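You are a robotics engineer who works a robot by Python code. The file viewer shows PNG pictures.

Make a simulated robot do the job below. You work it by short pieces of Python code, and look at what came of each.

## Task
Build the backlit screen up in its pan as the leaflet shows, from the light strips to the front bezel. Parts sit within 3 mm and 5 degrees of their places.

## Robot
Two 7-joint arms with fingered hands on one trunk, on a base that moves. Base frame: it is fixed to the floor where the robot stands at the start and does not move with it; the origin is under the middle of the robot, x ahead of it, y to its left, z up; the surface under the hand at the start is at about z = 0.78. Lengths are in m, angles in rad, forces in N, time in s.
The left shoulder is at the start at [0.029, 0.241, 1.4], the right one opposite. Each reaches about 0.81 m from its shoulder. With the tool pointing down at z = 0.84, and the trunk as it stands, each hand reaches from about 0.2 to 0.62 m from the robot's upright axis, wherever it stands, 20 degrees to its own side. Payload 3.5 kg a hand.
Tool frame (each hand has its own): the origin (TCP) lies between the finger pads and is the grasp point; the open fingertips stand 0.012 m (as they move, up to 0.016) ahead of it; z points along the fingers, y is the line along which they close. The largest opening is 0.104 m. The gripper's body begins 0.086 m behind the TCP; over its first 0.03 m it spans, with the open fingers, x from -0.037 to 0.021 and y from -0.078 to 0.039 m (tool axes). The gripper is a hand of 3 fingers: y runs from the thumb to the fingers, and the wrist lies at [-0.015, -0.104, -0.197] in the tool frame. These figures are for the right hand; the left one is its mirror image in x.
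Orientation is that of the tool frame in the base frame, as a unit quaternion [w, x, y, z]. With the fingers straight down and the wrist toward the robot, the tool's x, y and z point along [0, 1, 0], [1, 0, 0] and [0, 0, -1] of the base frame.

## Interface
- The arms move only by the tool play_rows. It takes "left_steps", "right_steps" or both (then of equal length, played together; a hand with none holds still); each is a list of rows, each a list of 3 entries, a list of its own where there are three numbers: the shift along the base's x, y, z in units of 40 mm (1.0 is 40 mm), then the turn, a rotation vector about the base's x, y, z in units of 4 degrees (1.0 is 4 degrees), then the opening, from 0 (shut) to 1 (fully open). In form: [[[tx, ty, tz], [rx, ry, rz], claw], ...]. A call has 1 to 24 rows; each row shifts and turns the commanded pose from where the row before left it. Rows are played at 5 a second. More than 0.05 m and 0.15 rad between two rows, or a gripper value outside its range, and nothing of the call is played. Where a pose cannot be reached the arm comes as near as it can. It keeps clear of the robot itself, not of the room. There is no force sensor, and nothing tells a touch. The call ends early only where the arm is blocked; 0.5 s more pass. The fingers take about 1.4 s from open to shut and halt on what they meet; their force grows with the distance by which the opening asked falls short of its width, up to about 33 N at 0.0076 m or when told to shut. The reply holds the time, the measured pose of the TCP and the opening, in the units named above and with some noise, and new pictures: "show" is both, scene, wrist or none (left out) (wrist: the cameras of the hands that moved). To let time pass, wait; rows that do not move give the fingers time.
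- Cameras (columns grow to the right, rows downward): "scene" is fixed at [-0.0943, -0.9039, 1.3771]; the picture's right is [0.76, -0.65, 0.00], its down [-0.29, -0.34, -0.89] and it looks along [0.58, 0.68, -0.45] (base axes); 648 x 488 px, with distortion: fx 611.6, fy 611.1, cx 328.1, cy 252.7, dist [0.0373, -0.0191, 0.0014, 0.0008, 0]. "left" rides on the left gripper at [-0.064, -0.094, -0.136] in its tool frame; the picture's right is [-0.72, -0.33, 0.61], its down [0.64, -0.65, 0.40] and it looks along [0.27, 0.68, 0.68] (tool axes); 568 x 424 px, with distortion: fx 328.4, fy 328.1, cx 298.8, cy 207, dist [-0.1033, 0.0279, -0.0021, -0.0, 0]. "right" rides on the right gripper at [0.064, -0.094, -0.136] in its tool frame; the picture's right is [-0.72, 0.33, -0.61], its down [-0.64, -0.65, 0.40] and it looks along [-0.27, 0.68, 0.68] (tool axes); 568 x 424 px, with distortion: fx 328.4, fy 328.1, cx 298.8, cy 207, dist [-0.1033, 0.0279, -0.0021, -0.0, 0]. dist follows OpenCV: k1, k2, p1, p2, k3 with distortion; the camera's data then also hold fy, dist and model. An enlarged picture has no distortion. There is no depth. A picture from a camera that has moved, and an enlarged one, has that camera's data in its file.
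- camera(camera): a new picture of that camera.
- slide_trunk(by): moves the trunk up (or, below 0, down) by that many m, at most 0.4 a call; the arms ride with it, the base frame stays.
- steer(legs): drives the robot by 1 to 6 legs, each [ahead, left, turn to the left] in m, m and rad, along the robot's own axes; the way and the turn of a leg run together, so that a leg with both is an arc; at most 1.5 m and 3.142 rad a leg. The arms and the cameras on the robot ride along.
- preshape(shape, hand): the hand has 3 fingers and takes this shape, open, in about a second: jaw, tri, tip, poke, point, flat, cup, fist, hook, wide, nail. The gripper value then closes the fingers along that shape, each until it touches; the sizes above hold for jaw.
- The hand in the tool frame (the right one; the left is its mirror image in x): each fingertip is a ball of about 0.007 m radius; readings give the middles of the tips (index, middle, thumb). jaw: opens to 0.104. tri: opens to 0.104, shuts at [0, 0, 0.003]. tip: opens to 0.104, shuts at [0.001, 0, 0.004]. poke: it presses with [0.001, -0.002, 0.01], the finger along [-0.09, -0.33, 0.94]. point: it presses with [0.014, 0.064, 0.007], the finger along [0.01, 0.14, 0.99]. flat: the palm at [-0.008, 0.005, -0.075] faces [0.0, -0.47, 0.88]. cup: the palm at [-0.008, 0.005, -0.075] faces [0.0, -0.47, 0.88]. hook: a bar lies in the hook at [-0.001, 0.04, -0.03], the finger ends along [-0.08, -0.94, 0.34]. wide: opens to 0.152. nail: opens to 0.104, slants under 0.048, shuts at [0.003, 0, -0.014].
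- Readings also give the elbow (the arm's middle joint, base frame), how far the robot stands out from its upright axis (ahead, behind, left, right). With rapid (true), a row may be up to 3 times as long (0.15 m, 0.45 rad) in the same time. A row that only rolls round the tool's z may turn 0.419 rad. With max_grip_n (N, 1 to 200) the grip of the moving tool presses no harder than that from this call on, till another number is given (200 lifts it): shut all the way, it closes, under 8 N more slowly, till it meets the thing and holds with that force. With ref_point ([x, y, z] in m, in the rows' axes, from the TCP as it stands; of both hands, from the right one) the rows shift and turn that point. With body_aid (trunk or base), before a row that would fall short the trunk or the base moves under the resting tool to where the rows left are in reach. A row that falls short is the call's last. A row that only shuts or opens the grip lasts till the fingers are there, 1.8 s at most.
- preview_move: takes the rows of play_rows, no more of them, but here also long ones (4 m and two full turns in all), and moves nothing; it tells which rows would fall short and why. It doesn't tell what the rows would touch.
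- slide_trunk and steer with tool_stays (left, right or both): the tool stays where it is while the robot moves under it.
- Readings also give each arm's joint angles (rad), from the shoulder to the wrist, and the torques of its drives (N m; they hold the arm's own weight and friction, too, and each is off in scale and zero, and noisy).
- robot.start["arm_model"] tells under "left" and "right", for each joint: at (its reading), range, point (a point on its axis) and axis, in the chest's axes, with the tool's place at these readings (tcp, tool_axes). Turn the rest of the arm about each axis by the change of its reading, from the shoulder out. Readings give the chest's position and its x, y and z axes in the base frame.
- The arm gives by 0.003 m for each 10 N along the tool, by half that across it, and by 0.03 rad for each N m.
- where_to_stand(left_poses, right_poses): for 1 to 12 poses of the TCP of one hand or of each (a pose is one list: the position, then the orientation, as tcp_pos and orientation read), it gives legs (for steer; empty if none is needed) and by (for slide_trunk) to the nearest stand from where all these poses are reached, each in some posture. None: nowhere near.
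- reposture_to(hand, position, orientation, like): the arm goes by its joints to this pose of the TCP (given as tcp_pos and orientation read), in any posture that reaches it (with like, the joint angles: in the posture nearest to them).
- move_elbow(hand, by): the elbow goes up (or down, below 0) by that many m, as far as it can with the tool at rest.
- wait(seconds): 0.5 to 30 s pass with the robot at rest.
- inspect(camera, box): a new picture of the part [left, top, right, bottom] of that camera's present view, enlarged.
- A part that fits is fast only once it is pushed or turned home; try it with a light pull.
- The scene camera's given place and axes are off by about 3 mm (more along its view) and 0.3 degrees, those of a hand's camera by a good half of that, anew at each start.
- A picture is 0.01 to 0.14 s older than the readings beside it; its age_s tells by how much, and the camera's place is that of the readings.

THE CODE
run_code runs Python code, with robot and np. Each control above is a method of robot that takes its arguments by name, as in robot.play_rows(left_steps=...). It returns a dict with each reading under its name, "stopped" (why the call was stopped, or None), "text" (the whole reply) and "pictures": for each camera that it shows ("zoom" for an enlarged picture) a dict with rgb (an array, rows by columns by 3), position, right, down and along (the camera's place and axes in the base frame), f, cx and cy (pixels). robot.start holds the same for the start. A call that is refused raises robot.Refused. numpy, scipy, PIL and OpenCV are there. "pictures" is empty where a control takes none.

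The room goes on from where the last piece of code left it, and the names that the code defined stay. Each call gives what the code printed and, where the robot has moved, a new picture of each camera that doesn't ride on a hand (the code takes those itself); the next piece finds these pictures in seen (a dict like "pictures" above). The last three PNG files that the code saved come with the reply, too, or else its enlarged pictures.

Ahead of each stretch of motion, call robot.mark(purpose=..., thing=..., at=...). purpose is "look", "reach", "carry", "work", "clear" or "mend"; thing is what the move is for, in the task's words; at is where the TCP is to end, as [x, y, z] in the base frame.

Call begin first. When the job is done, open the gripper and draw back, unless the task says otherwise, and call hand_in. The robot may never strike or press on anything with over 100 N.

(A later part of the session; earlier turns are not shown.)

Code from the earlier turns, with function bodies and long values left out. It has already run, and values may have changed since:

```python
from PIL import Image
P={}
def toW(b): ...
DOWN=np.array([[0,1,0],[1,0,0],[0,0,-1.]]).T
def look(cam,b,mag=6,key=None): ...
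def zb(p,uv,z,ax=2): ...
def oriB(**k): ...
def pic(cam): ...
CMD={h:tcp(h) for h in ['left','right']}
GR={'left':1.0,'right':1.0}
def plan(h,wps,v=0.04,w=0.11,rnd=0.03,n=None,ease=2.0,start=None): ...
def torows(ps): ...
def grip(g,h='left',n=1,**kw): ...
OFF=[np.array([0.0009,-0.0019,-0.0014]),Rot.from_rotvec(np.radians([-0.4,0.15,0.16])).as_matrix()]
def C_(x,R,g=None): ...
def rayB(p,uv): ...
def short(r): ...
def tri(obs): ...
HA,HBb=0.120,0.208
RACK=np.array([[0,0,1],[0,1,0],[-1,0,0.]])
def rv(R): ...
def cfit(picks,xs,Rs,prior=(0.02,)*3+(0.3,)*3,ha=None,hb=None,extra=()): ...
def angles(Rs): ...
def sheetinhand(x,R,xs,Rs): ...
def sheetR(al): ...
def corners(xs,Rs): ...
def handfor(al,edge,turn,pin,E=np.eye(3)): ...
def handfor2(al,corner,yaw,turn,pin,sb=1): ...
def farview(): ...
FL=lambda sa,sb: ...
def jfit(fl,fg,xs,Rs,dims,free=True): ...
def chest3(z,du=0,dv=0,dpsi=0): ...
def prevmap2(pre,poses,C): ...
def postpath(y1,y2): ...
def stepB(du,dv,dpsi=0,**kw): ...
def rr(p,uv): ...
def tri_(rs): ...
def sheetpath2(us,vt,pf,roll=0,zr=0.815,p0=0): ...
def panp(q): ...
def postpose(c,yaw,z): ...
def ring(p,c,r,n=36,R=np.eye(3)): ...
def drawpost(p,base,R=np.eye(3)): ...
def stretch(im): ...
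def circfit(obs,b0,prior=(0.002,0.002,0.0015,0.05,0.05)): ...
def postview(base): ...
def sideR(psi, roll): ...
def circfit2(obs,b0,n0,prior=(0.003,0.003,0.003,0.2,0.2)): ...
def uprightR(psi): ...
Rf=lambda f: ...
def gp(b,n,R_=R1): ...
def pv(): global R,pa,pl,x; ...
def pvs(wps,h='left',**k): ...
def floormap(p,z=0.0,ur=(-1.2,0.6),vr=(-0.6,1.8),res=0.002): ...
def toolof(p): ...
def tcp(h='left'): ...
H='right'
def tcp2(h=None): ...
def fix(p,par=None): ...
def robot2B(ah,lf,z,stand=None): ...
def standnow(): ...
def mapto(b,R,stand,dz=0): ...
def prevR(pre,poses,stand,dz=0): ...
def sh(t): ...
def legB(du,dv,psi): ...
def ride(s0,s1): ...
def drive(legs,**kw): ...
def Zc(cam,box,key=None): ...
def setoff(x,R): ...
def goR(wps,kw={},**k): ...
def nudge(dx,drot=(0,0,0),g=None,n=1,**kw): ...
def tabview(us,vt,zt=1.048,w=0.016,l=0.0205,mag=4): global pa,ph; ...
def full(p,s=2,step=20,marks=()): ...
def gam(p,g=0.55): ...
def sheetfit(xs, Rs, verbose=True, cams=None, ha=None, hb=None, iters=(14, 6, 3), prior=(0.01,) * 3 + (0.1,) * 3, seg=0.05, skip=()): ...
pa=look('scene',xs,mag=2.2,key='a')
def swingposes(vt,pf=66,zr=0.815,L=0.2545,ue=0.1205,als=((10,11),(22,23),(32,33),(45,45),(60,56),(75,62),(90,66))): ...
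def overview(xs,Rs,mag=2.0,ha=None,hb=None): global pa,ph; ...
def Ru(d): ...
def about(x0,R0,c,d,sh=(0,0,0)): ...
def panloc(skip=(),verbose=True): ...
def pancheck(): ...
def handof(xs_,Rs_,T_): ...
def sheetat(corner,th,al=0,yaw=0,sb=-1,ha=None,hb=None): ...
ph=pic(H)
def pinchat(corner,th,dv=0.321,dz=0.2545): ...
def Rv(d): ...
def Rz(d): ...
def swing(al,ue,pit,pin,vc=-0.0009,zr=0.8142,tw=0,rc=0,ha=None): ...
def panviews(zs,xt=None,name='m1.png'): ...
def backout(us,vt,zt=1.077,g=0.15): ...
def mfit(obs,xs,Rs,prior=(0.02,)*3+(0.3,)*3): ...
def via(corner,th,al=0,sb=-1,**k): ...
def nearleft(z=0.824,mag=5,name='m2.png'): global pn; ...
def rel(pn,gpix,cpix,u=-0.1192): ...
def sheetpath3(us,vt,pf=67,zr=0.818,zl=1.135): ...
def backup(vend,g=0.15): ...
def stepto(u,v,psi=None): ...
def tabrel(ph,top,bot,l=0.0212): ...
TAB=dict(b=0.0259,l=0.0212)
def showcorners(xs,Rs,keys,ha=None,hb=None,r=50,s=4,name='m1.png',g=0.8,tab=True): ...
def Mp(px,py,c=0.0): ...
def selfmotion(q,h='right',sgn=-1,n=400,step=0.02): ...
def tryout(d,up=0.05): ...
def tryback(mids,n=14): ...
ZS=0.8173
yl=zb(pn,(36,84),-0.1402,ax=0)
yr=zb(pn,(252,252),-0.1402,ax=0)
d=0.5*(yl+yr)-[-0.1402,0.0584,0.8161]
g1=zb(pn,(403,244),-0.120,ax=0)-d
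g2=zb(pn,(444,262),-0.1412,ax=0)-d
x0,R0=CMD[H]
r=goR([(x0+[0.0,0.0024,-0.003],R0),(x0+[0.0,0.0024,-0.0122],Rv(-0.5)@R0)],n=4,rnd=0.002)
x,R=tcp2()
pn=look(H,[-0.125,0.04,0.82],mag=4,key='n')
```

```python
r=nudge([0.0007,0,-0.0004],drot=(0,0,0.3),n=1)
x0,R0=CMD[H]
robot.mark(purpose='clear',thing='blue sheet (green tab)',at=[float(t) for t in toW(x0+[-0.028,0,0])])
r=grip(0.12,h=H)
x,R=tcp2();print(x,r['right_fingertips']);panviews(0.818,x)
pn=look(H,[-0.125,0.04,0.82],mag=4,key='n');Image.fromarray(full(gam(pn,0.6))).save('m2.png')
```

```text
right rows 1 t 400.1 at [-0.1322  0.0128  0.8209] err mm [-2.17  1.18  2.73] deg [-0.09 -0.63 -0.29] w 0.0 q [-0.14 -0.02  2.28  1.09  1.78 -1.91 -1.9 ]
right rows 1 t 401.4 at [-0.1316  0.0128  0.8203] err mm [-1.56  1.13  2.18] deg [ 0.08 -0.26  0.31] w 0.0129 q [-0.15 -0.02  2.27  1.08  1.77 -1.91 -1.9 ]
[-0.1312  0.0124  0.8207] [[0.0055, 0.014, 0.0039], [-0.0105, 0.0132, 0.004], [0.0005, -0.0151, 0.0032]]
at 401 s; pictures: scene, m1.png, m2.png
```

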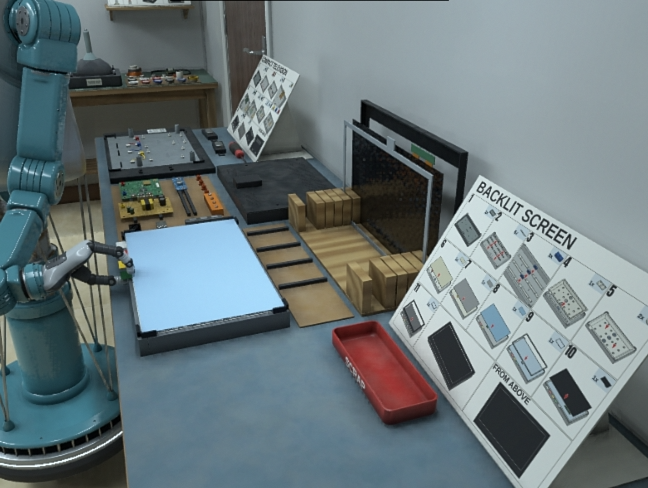

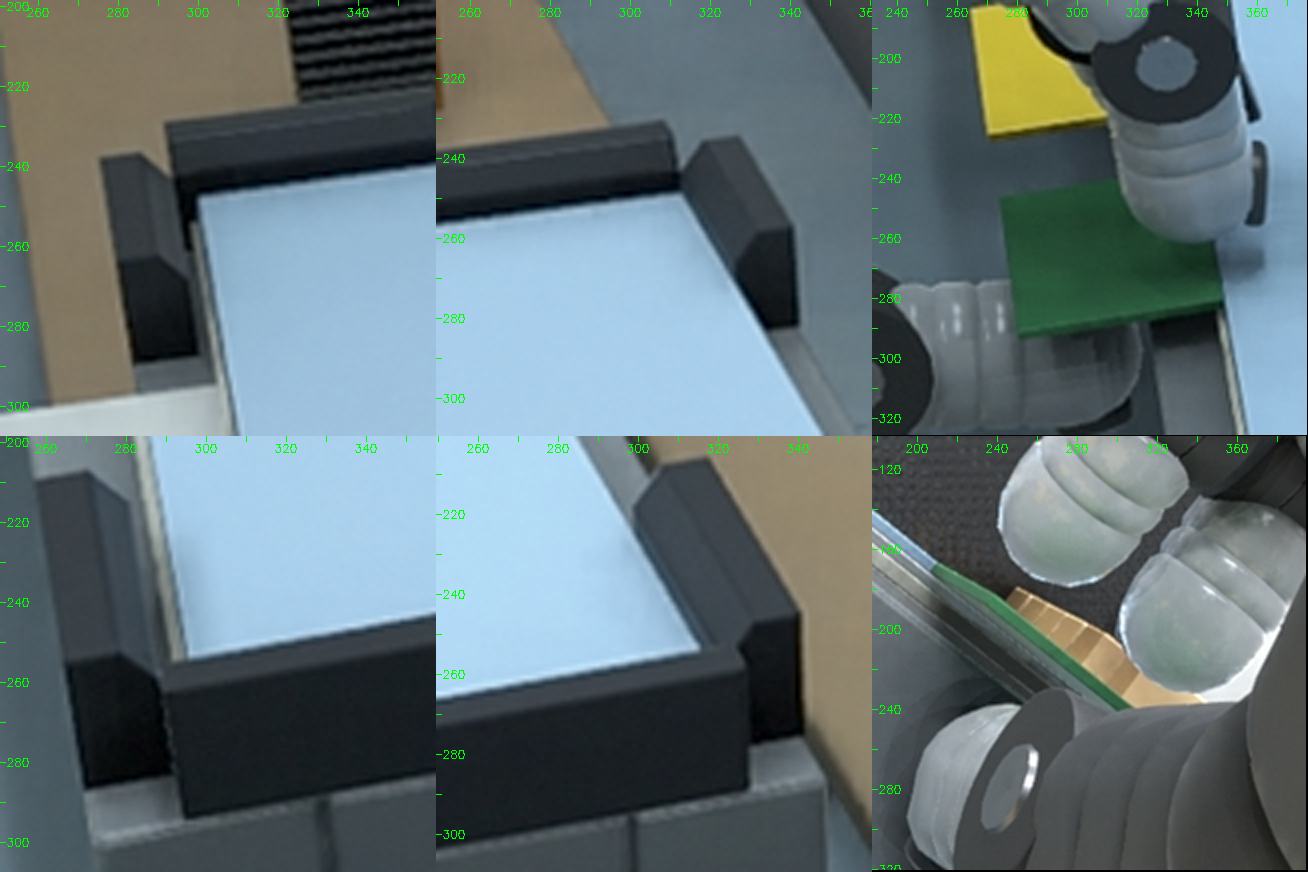

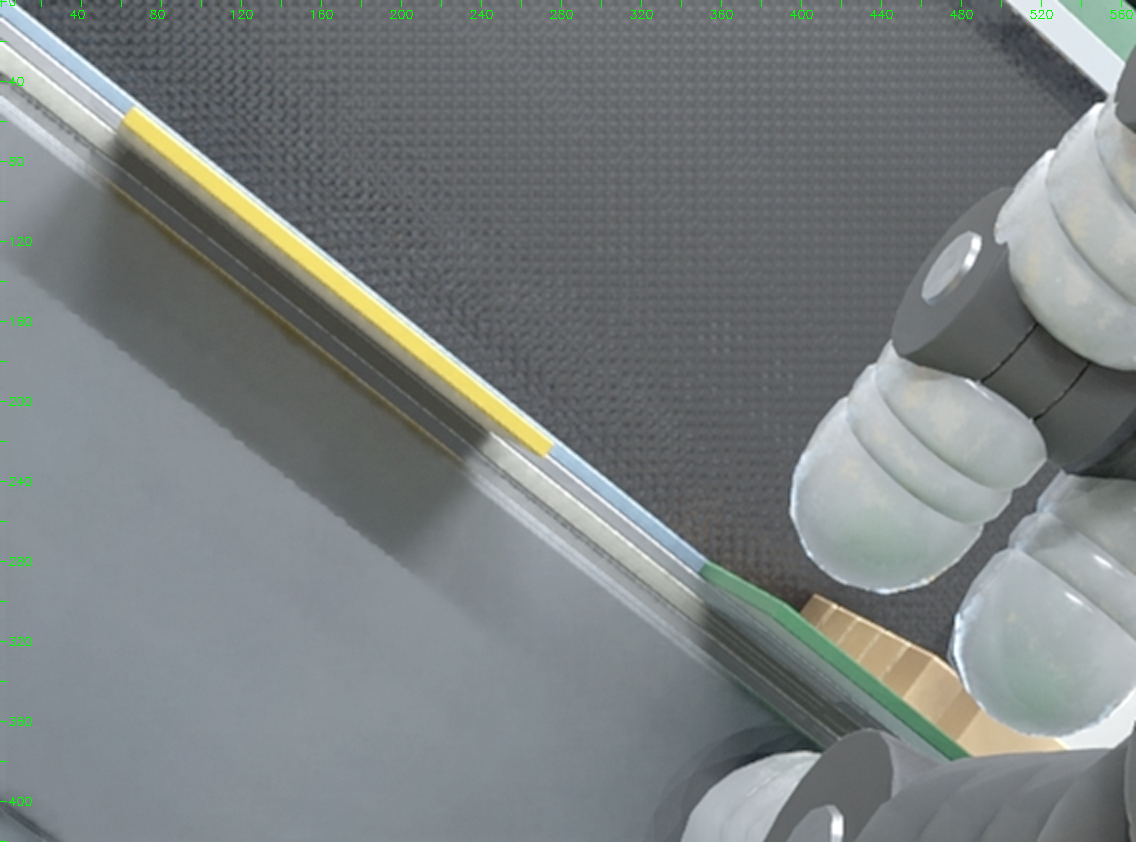

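```python
a2=P['sB'];t0_=np.array([0.3229,0.1135,1.0727])
for nm,uv,vv in(('mPIP c',(249,178),0.094),('mPIP back',(270,178),0.094),('mPIP low',(252,201),0.094),('mDIP c',(209,254),0.094),('mDIP back',(229,256),0.096),('m ball',(163,276),0.102),('m nail',(170,304),0.102),('iPIP c',(196,161),0.112),('th IP c',(68,222),0.105),('th IP back',(25,222),0.113),('th ball',(86,274),0.1135),('MCP back',(238,40),0.10)):
    print(nm,((zb(a2,uv,vv,ax=1)-t0_)*1000).round(1))
bo=backup(0.012);pre=[(w[0],w[1]) for w in bo]
def sheetpath4(us,vt,pf=62,zr=0.8185,zl=1.13,p0=8,zg=1.043):
    L=0.2535;ps=[([us-0.005,vt,1.078],oriB(pitch=p0)),([us,vt,zg],oriB(pitch=p0)),([us,vt,zl],oriB(pitch=p0)),([0.21,vt,zl],oriB(pitch=p0)),([0.11,vt,1.075],oriB(pitch=p0))]
    for al,p_ in((14,20),(35,37),(55,50),(72,pf-5),(82,pf-1),(90,pf)):
        a=np.radians(al);ps.append(([0.1205-L*np.sin(a)-0.0035*np.sin(np.radians(p_)),vt,zr+L*np.cos(a)+0.002],oriB(pitch=p_)))
    ps.append((np.array(ps[-1][0])+[-0.026,0,0],ps[-1][1]));return ps
for psi_ in(27.7,33,38):
    print(psi_,[(va,sh(prevR(pre,sheetpath4(0.396,-0.038),(-0.357,va,psi_)))) for va in(0.39,0.405,0.42,0.435,0.45,0.478)])
```

```text
mPIP c [ 43.9 -19.5  31.4]
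mPIP back [ 51.8 -19.5  30.8]
mPIP low [ 45.2 -19.5  23.4]
mDIP c [ 29.4 -19.5   6.2]
mDIP back [ 37.8 -17.5   4.4]
m ball [ 15.4 -11.5  -2.2]
m nail [ 18.2 -11.5 -12.3]
iPIP c [31.2 -1.5 34.6]
th IP c [-18.8  -8.5  18.5]
th IP back [-31.8  -0.5  17.8]
th ball [-9.1 -0.  -2.2]
MCP back [ 41.2 -13.5  77.2]
27.7 [(0.39, '14:selfm'), (0.405, 'ok'), (0.42, 'ok'), (0.435, 'ok'), (0.45, 'ok'), (0.478, 'ok')]
33 [(0.39, '13:selfm'), (0.405, 'ok'), (0.42, 'ok'), (0.435, 'ok'), (0.45, 'ok'), (0.478, '16:j6 at')]
38 [(0.39, '12:selfm'), (0.405, '13:selfm'), (0.42, 'ok'), (0.435, 'ok'), (0.45, 'ok'), (0.478, '15:j6 at')]
at 401 s; pictures: scene
```

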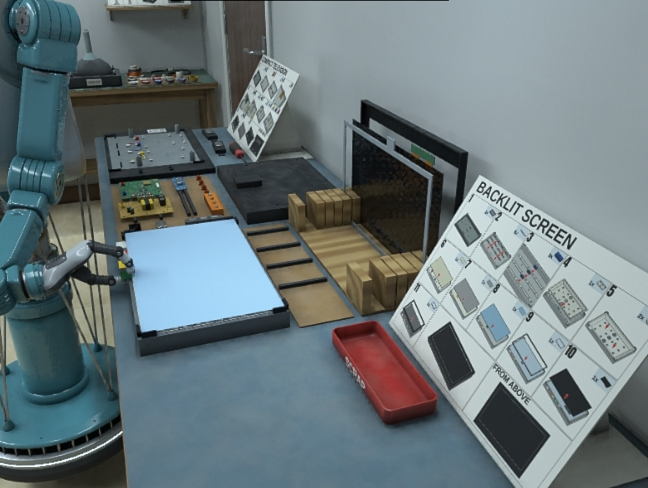

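```python
x0,R0=CMD[H]
def outpath(us,vt,p0,zt=1.078,g=0.11,zm=1.0,pm=38):
    return [(x0+[-0.028,0,0.0],R0,0.12),(x0+[-0.026,0,0.05],Rv(-56)@DOWN,g),([-0.03,0.5*(x0[1]+vt),zm],Rv(-pm)@DOWN,g),([0.17,vt,1.085],Rv(-p0-4)@DOWN,g),([us,vt,zt],oriB(pitch=p0),g)]
def chain(first,rest,n,**k):
    a=plan(H,first,n=n,**k);b=[(np.array(p_[0],float),p_[1],0.1) for p_ in rest]
    return robot.preview_move(right_steps=torows(a+b))['text'].split('\n')[0][:150]
rest=sheetpath4(0.396,-0.038,pf=60,p0=12)
rest=[rest[1],(rest[2][0],oriB(pitch=6)),(rest[4][0],oriB(pitch=6)),rest[6],rest[8],rest[10],rest[11]]
print(chain(outpath(0.391,-0.038,12),rest,17,rnd=[0.006,0.02,0.06,0.06]))
```

```text
every row is in reach
at 401 s; pictures: scene
```

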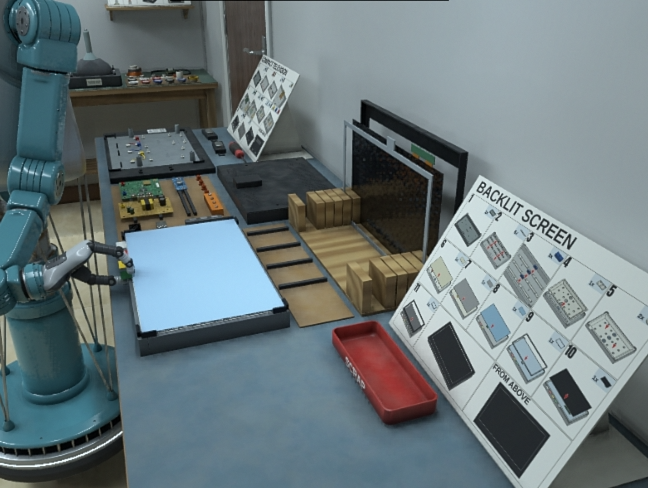

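```python
def panelpath(us=0.416,vt=-0.098,pf=62):
    ps=[([us-0.02,vt,1.07],oriB(pitch=45)),([us,vt,1.043],oriB(pitch=45)),([us,vt,1.075],oriB(pitch=18)),([us,vt,1.135],oriB(pitch=12))]
    return ps+sheetpath4(us,vt,pf=pf,zr=0.8215)[3:]
def bezelpath(vt=-0.035,pf=62):
    us=0.452;ps=[([us-0.01,vt,1.10],oriB(pitch=15)),([us,vt,1.055],oriB(pitch=15)),([us,vt,1.145],oriB(pitch=15)),([0.22,vt,1.14],oriB(pitch=12)),([0.11,vt,1.10],oriB(pitch=12))]
    L=0.27
    for al,p_ in((14,20),(35,37),(55,50),(72,pf-5),(82,pf-1),(90,pf)):
        a=np.radians(al);ps.append(([0.131-L*np.sin(a),vt,0.822+L*np.cos(a)],oriB(pitch=p_)))
    ps.append((np.array(ps[-1][0])+[-0.026,0,0],ps[-1][1]));return ps
for ua,psi_ in((-0.355,27.7),(-0.35,31)):
    for va in(0.40,0.41,0.42):
        s_=(ua,va,psi_);print(s_,'frame',sh(prevR(pre,sheetpath4(0.396,-0.038,p0=12),s_)),'panel',sh(prevR(pre,panelpath(),s_)),'bezel',sh(prevR(pre,bezelpath(),s_)))
```

```text
(-0.355, 0.4, 27.7) frame ok panel ok bezel ok
(-0.355, 0.41, 27.7) frame ok panel ok bezel ok
(-0.355, 0.42, 27.7) frame ok panel ok bezel ok
(-0.35, 0.4, 31) frame ok panel ok bezel 14:selfm
(-0.35, 0.41, 31) frame ok panel ok bezel ok
(-0.35, 0.42, 31) frame ok panel ok bezel ok
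at 401 s; pictures: scene
```

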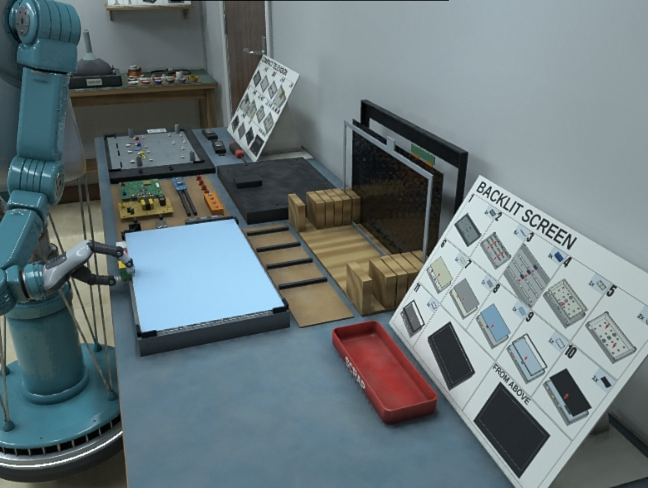

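```python
wps=[(x0+[-0.028,0,0.0],R0,0.12),(x0+[-0.024,0.005,0.07],Rv(-54)@DOWN,0.11)]
r=goR(wps,rnd=0.008)
robot.mark(purpose='reach',thing='frame (grey tab)',at=[float(t) for t in toW([0.396,-0.038,1.043])])
r=stepto(-0.354,0.411)
x0,R0=CMD[H]
wps=[([-0.03,-0.04,1.0],Rv(-38)@DOWN,0.11),([0.17,-0.038,1.08],Rv(-18)@DOWN,0.11),([0.389,-0.038,1.076],oriB(pitch=12),0.11)]
print(chain(wps,rest,16,rnd=0.06))
```

```text
right rows 5 t 402.9 at [-0.1563  0.0177  0.8892] err mm [-2.32  1.05  1.04] deg [-0.17 -0.3  -0.03] w 0.0112 q [-0.05 -0.04  2.48  1.49  1.73 -2.   -1.54]
stand [-0.3536  0.4151 27.8463] 404.1 [0.24, 0.288, 0.585, 0.529]
hand [-0.151  -0.047   0.8899] [ -0.01 -54.35   0.22]
every row is in reach
at 404 s; pictures: scene
```

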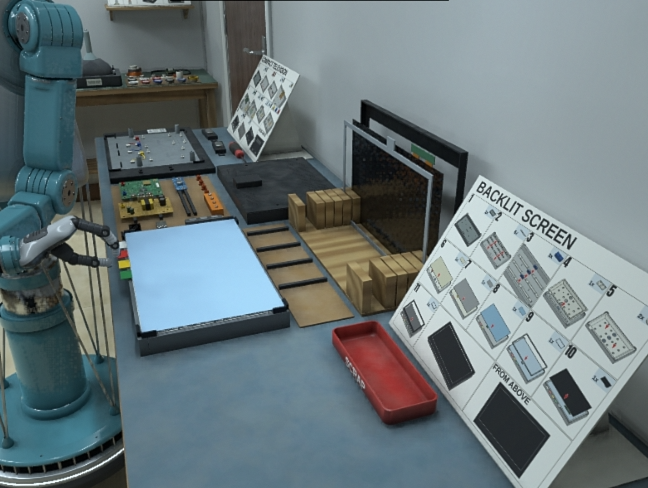

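```python
r=goR(wps,n=16,rnd=0.06)
x,R=tcp2();print(x,rv(R@DOWN.T),r['right_fingertips'])
tabview(0.393,-0.0403,zt=1.048)
pk=look('scene',[0.42,-0.05,1.065],mag=5,key='k');Image.fromarray(full(gam(pk,0.6))).save('m2.png')
Image.fromarray(full(gam(pic(H),0.7))).save('m3.png')
```

```text
right rows 16 t 407.8 at [ 0.3854 -0.0359  1.079 ] err mm [-3.57  2.13  3.03] deg [-0.21 -0.37  0.31] w 0.0111 q [ 0.55  1.04  0.53  1.17  0.76 -1.3  -0.23]
[ 0.3846 -0.0365  1.0796] [ -0.18 -12.37   0.33] [[0.0057, 0.0117, 0.0042], [-0.0105, 0.0132, 0.004], [0.0007, -0.0141, 0.0028]]
at 408 s; pictures: scene, m1.png, m2.png, m3.png
```

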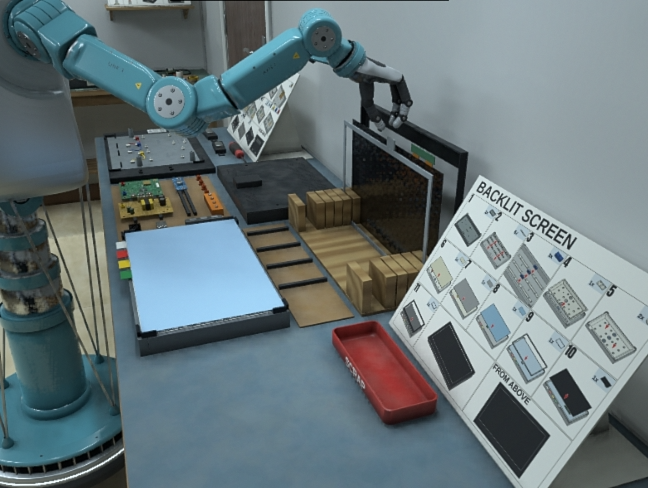

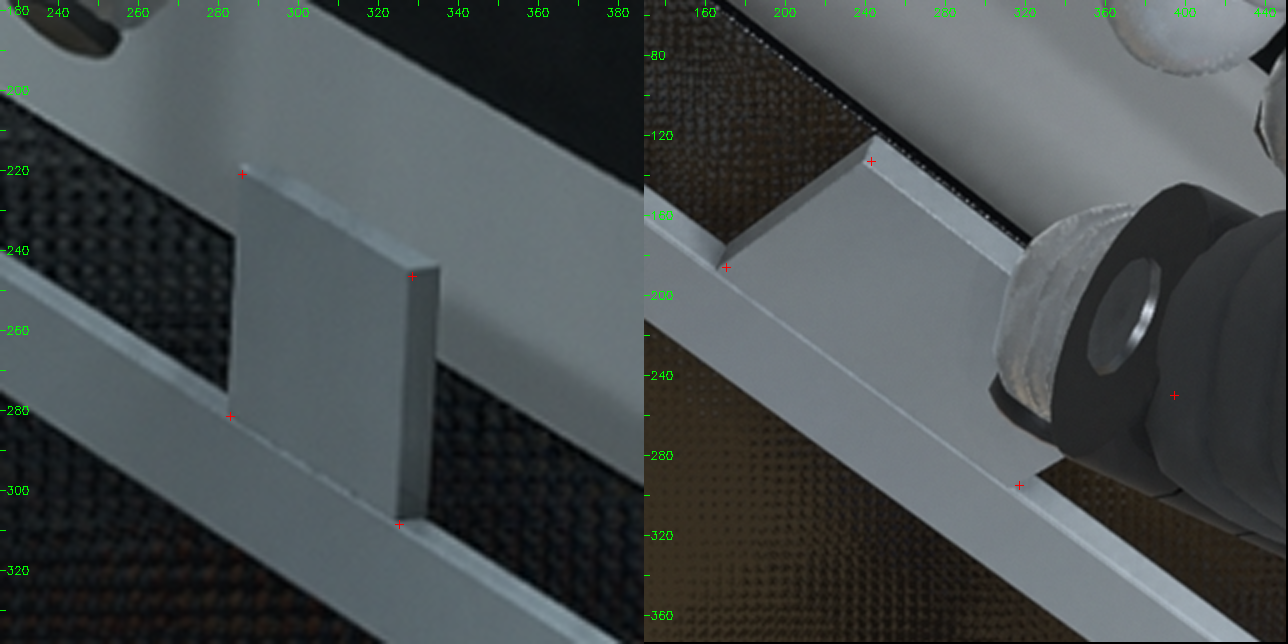

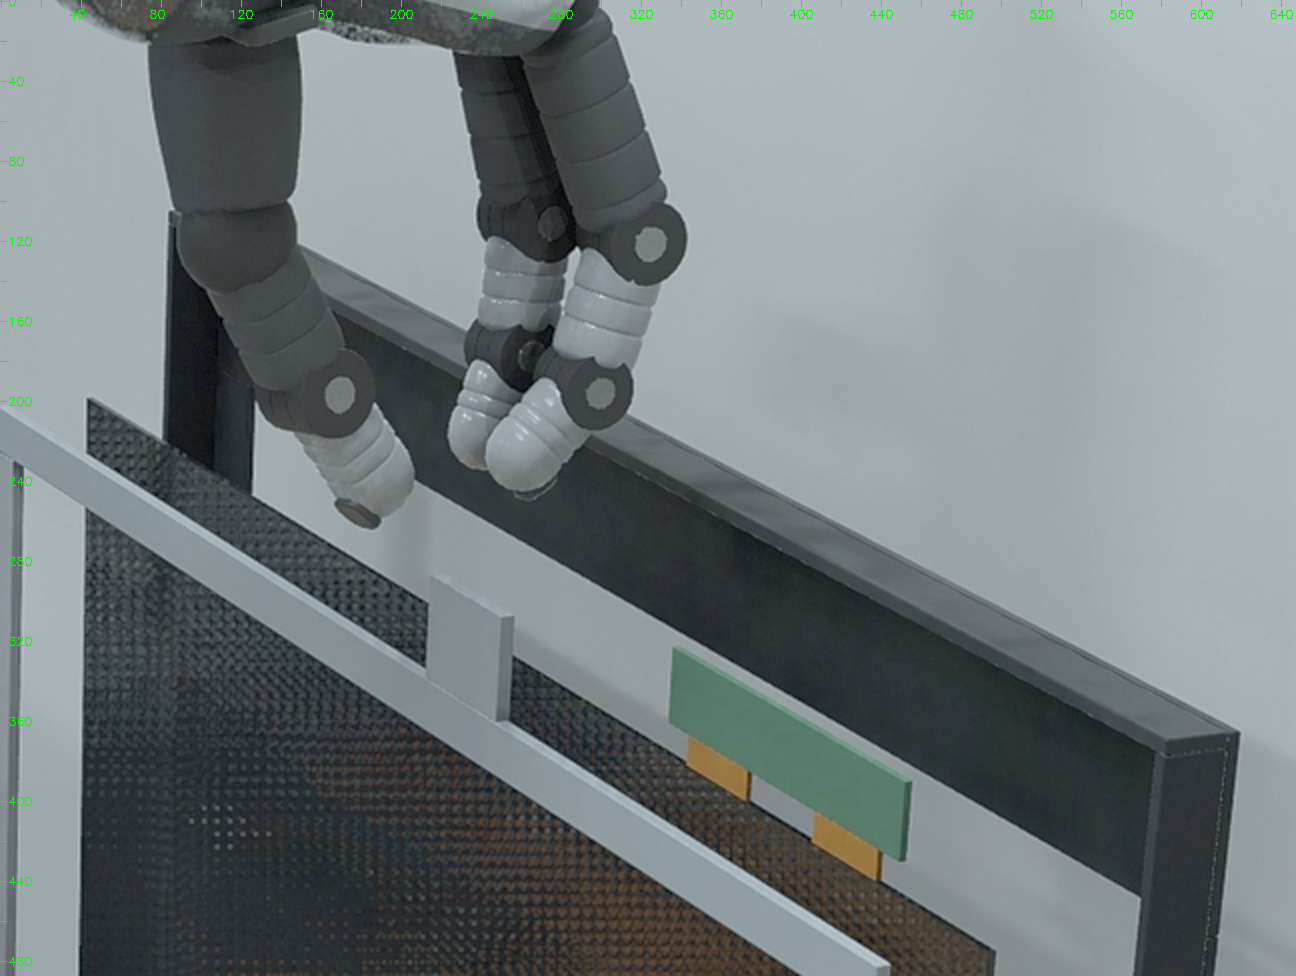

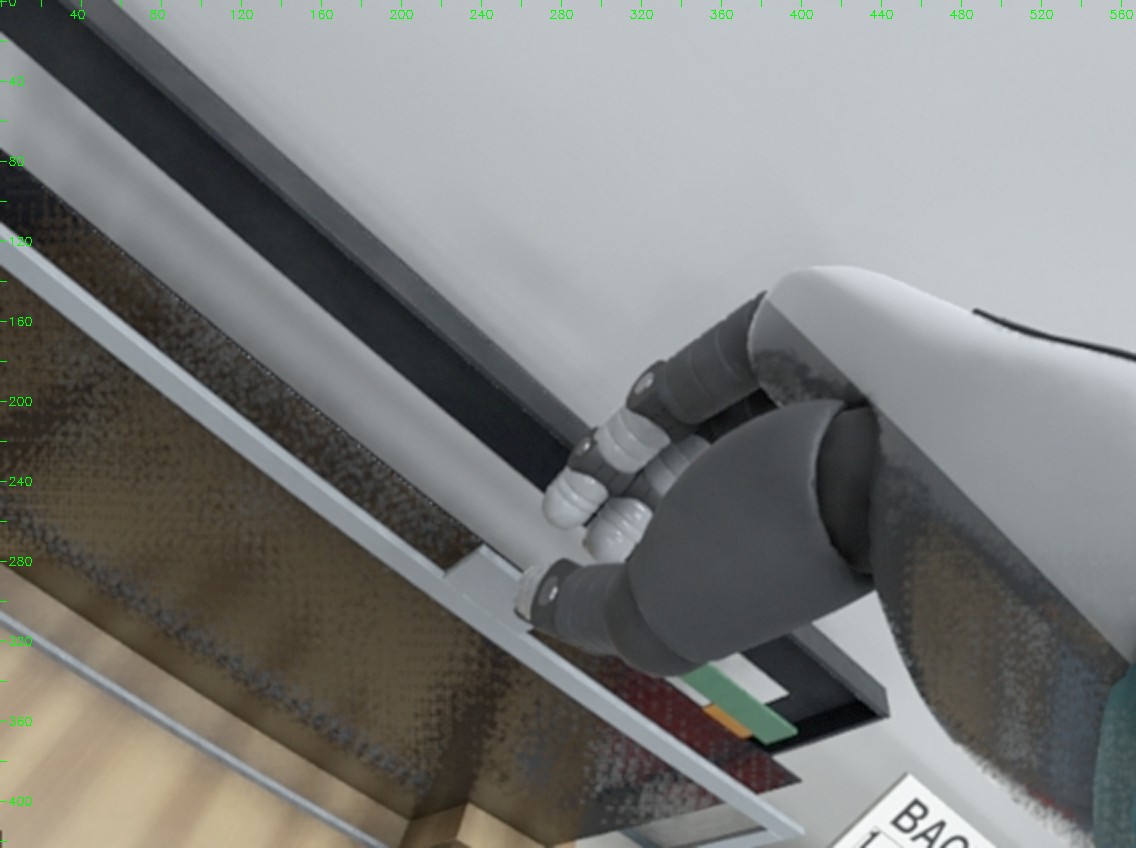

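```python
X,e=tri([(pa,(285.5,219.7)),(ph,(238,131.5))]);Xh=zb(ph,(238,131.5),1.0483);print(X,e,Xh,'back',zb(ph,(245.5,119.5),1.0483)-Xh)
def intool(p,uv,xt):
    o,d=rayB(p,np.array(uv,float));o=(o-x)@R;d=d@R;return o+d*(xt-o[0])/d[0]
for nm,uv,xt in(('m ball',(262,226),-0.0105),('mDIP',(300.5,196.5),-0.0185),('mPIP',(325.5,122),-0.019),('mPIP back',(343,120),-0.019),('th ball',(190,240),0.0007),('thIP',(170,197.5),-0.008)):
    print(nm,(intool(pk,uv,xt)*1000).round(1))
pq=look(H,[0.415,-0.14,1.04],mag=5,key='q');Image.fromarray(full(gam(pq,0.7))).save('m1.png')
for uv in((336.5,324),(453,391),(450,430),(334,360)):print(zb(pk,uv,0.415,ax=0))
```

```text
[ 0.3929 -0.0235  1.0481] 0.5008703730121352 [ 0.3924 -0.0233  1.0483] back [ 0.0028 -0.0003  0.    ]
m ball [-10.5  15.1   5.1]
mDIP [-18.5  29.1  -4.4]
mPIP [-19.   43.4 -29.7]
mPIP back [-19.   50.7 -28.3]
th ball [  0.7 -10.6   5.6]
thIP [ -8.  -19.4 -16.4]
[ 0.415  -0.0851  1.0482]
[ 0.415  -0.1751  1.0485]
[ 0.415  -0.1753  1.0341]
[ 0.415 -0.085  1.034]
at 408 s; pictures: m1.png
```

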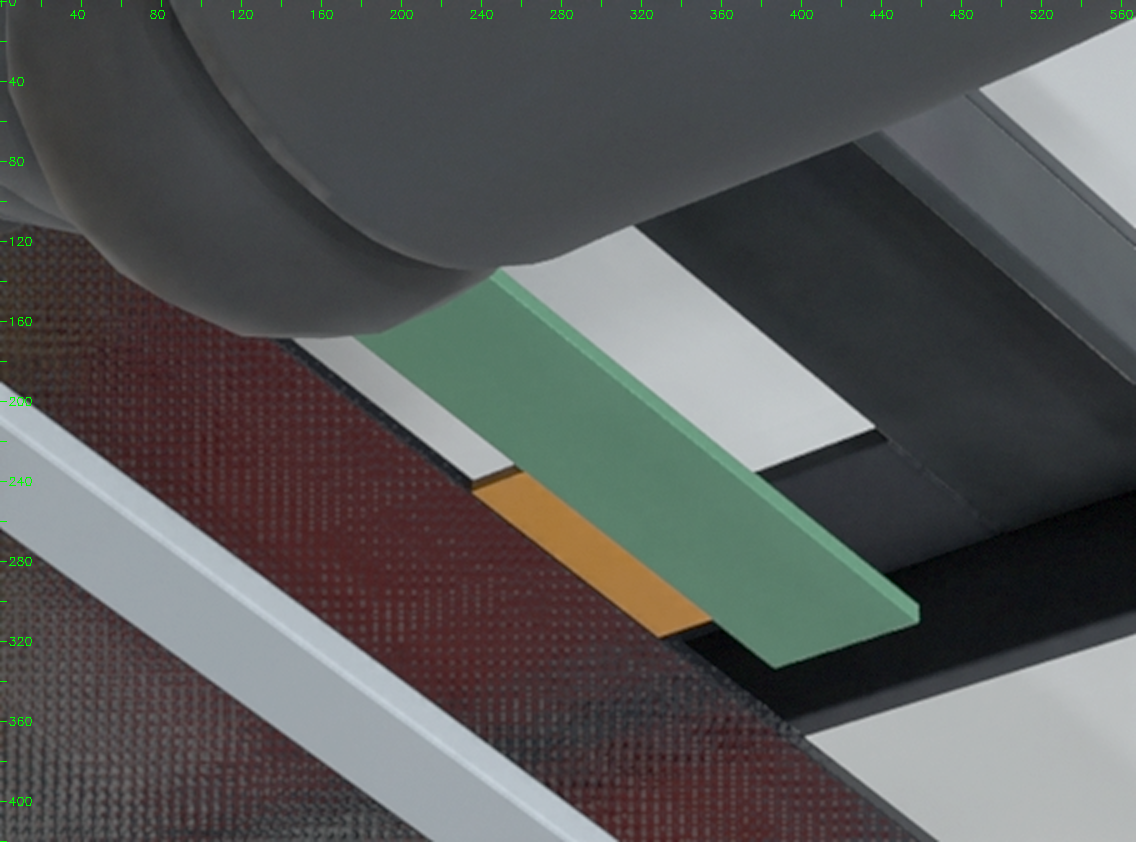

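```python
print(tri([(pk,(453,391)),(pq,(459,310.5))]),'pcb back',zb(pq,(459,302),1.0483)-zb(pq,(459,310.5),1.0483))
setoff(x,R)
Rg=oriB(pitch=9);xg=np.array([0.3927+0.0015+0.0005,-0.0234-0.016+0.0025,1.0483-0.008])-Rg@[0,0,0.0035];print(xg)
r=goR([C_(xg+[-0.0005,0,0.018],Rg),C_(xg,Rg)],n=5,rnd=0.006)
x,R=tcp2();print(((x-xg)*1000).round(1),rv(R@DOWN.T),r['right_fingertips'])
tabview(X[0],X[1]-0.016,zt=X[2])
```

```text
(array([ 0.4148, -0.1753,  1.0483]), np.float64(0.492910666827583)) pcb back [ 0.0016 -0.0002  0.    ]
[ 0.3942 -0.0369  1.0438]
right rows 5 t 409.1 at [ 0.3946 -0.0357  1.0419] err mm [-4.01  2.67  1.75] deg [-0.21 -0.5   0.3 ] w 0.0111 q [ 0.61  1.02  0.44  1.04  0.75 -1.24 -0.27]
[ 0.5  0.5 -1.3] [-0.   -9.13 -0.01] [[0.0057, 0.0117, 0.0042], [-0.0105, 0.0132, 0.004], [0.0007, -0.0141, 0.0028]]
at 409 s; pictures: scene, m1.png
```

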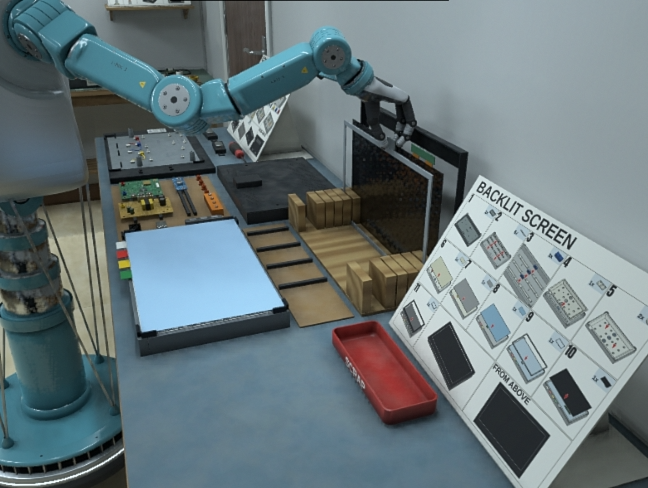

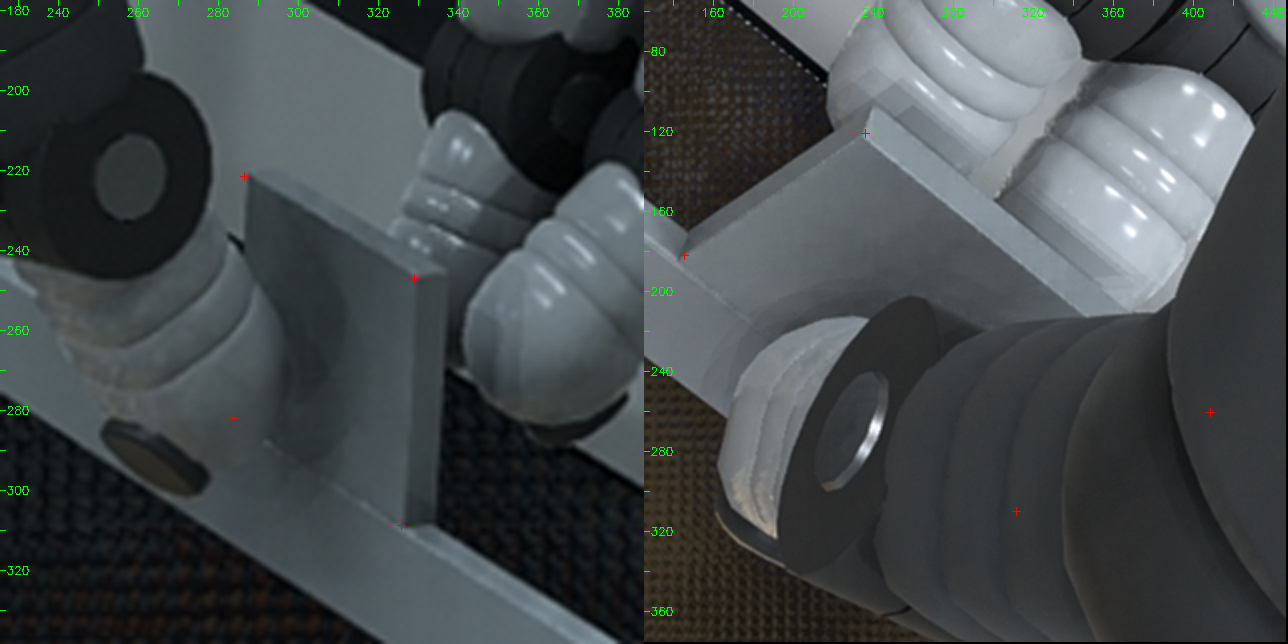

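```python
import inspect as _ins
print(TAB, ZS if 'ZS' in globals() else None, HA, HBb)
print(tcp2())
```

```text
{'b': 0.0259, 'l': 0.0212} 0.8173 0.12 0.208
(array([ 0.3946, -0.0364,  1.0424]), array([[ 0.0002,  0.9873,  0.1587],
       [ 1.    , -0.0002, -0.0001],
       [-0.    ,  0.1587, -0.9873]]))
at 409 s; pictures: none, as the robot has not moved
```

```python
print(CMD[H],GR,OFF)
tabview(0.3942,-0.0394)
```

```text
(array([ 0.3986, -0.0384,  1.0402]), array([[ 0.0054,  0.9887,  0.15  ],
       [ 1.    , -0.0059,  0.0028],
       [ 0.0036,  0.15  , -0.9887]])) {'left': np.float64(1.0), 'right': np.float64(0.11)} [array([-0.0044,  0.0015,  0.0036]), array([[ 1.    , -0.0054, -0.0065],
       [ 0.0054,  1.    ,  0.0036],
       [ 0.0065, -0.0037,  1.    ]])]
at 409 s; pictures: m1.png
```

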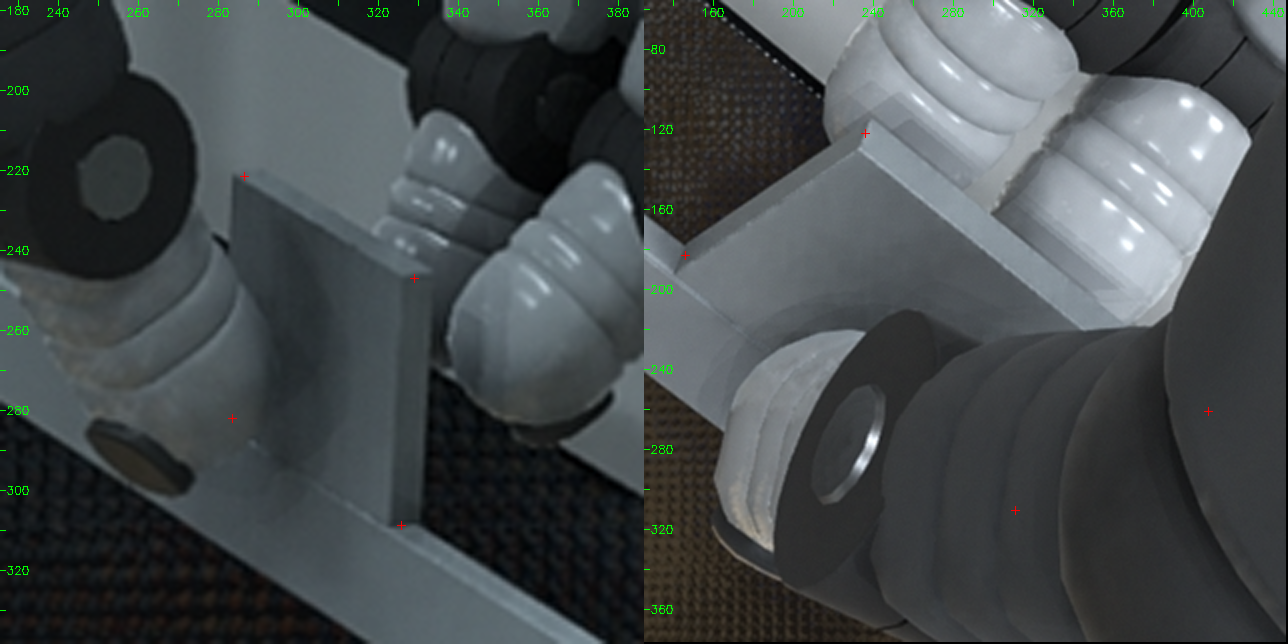

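```python
TAB['b']=-0.0239
robot.mark(purpose='reach',thing='frame',at=list(toW([0.3947,-0.0364,1.0438])))
nudge([0,0,0.0016],n=1)
print(tcp2()[0])
r=grip(0.0,h=H)
x,R=tcp2();print(x,angles(R) if 'angles' in globals() else '')
tabview(0.3942,-0.0394)
```

```text
right rows 1 t 409.6 at [ 0.3948 -0.0374  1.043 ] err mm [-3.77  0.99  1.25] deg [-0.36 -0.47  0.3 ] w 0.0111 q [ 0.61  1.03  0.44  1.04  0.75 -1.24 -0.27]
[ 0.3948 -0.0381  1.0434]
right rows 1 t 410.5 at [ 0.3943 -0.0367  1.0432] err mm [-4.26  1.61  1.43] deg [-0.3  -0.49  0.33] w 0.0001 q [ 0.61  1.03  0.44  1.04  0.75 -1.24 -0.27]
[ 0.3942 -0.0367  1.0437] (np.float64(-15.52), array([ 62.64,  50.76, -70.16]))
at 411 s; pictures: scene, m1.png
```

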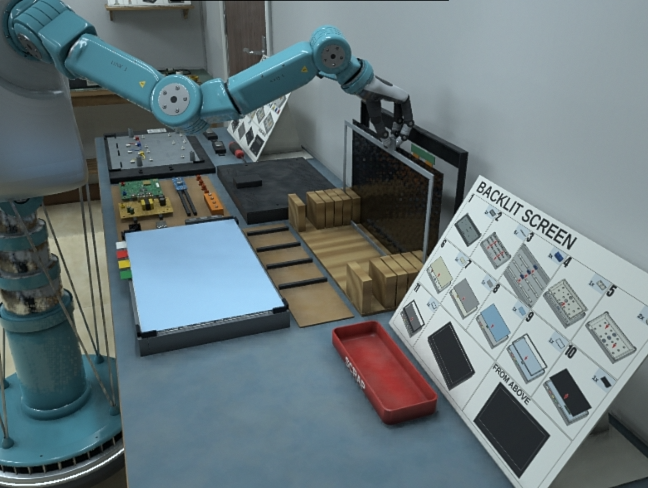

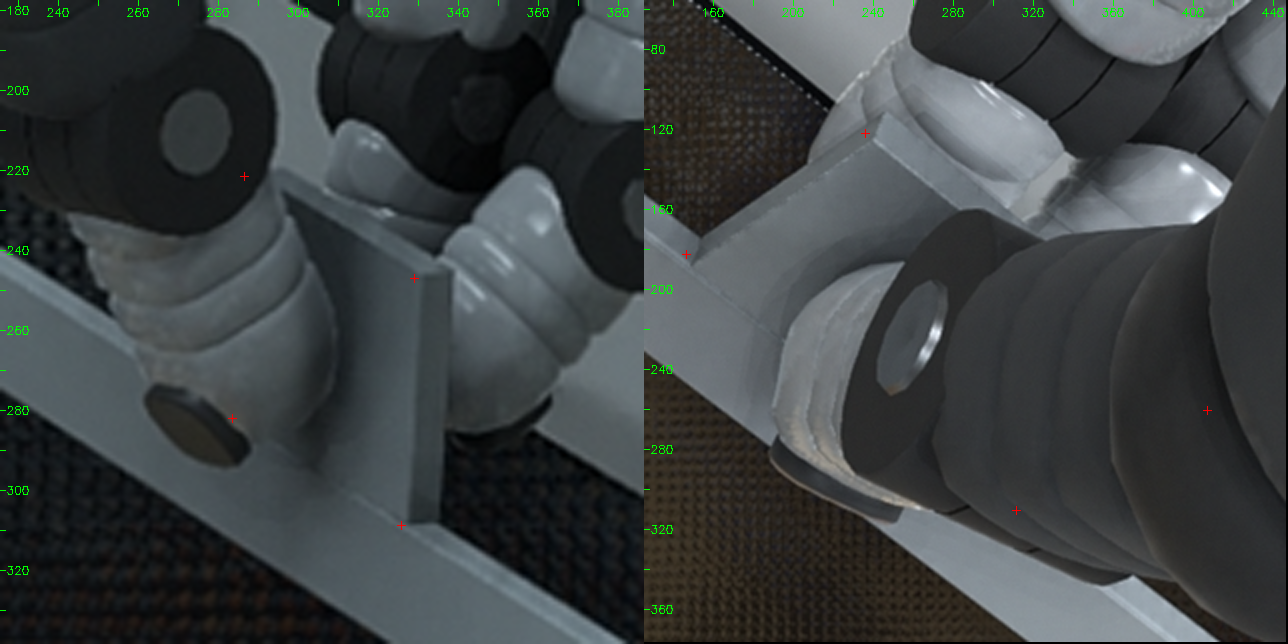

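```python
x,R=tcp2();setoff(x,R)
robot.mark(purpose='carry',thing='frame',at=list(toW([-0.134,-0.038,0.82])))
r=goR([C_(x+[0,0,0.088],oriB(pitch=6.5))],v=0.018,ease=3)
x,R=tcp2();print(x,rv(R@DOWN.T))
xs=np.array([0.3942,-0.0003,0.907+x[2]-1.0437]);Rs=RACK.copy()
items,keys=sheetfit(xs,Rs);showcorners(xs,Rs,keys);overview(xs,Rs)
```

```text
right rows 8 t 412.4 at [ 0.3939 -0.0368  1.1315] err mm [-4.66  1.58  1.68] deg [-0.17 -0.39  0.25] w 0.0001 q [ 1.02  1.12  0.17  0.93  0.72 -1.42 -0.26]
[ 0.3938 -0.037   1.1322] [ 0.12 -6.39 -0.09]
at 412 s; pictures: scene, m1.png, m2.png, m3.png
```

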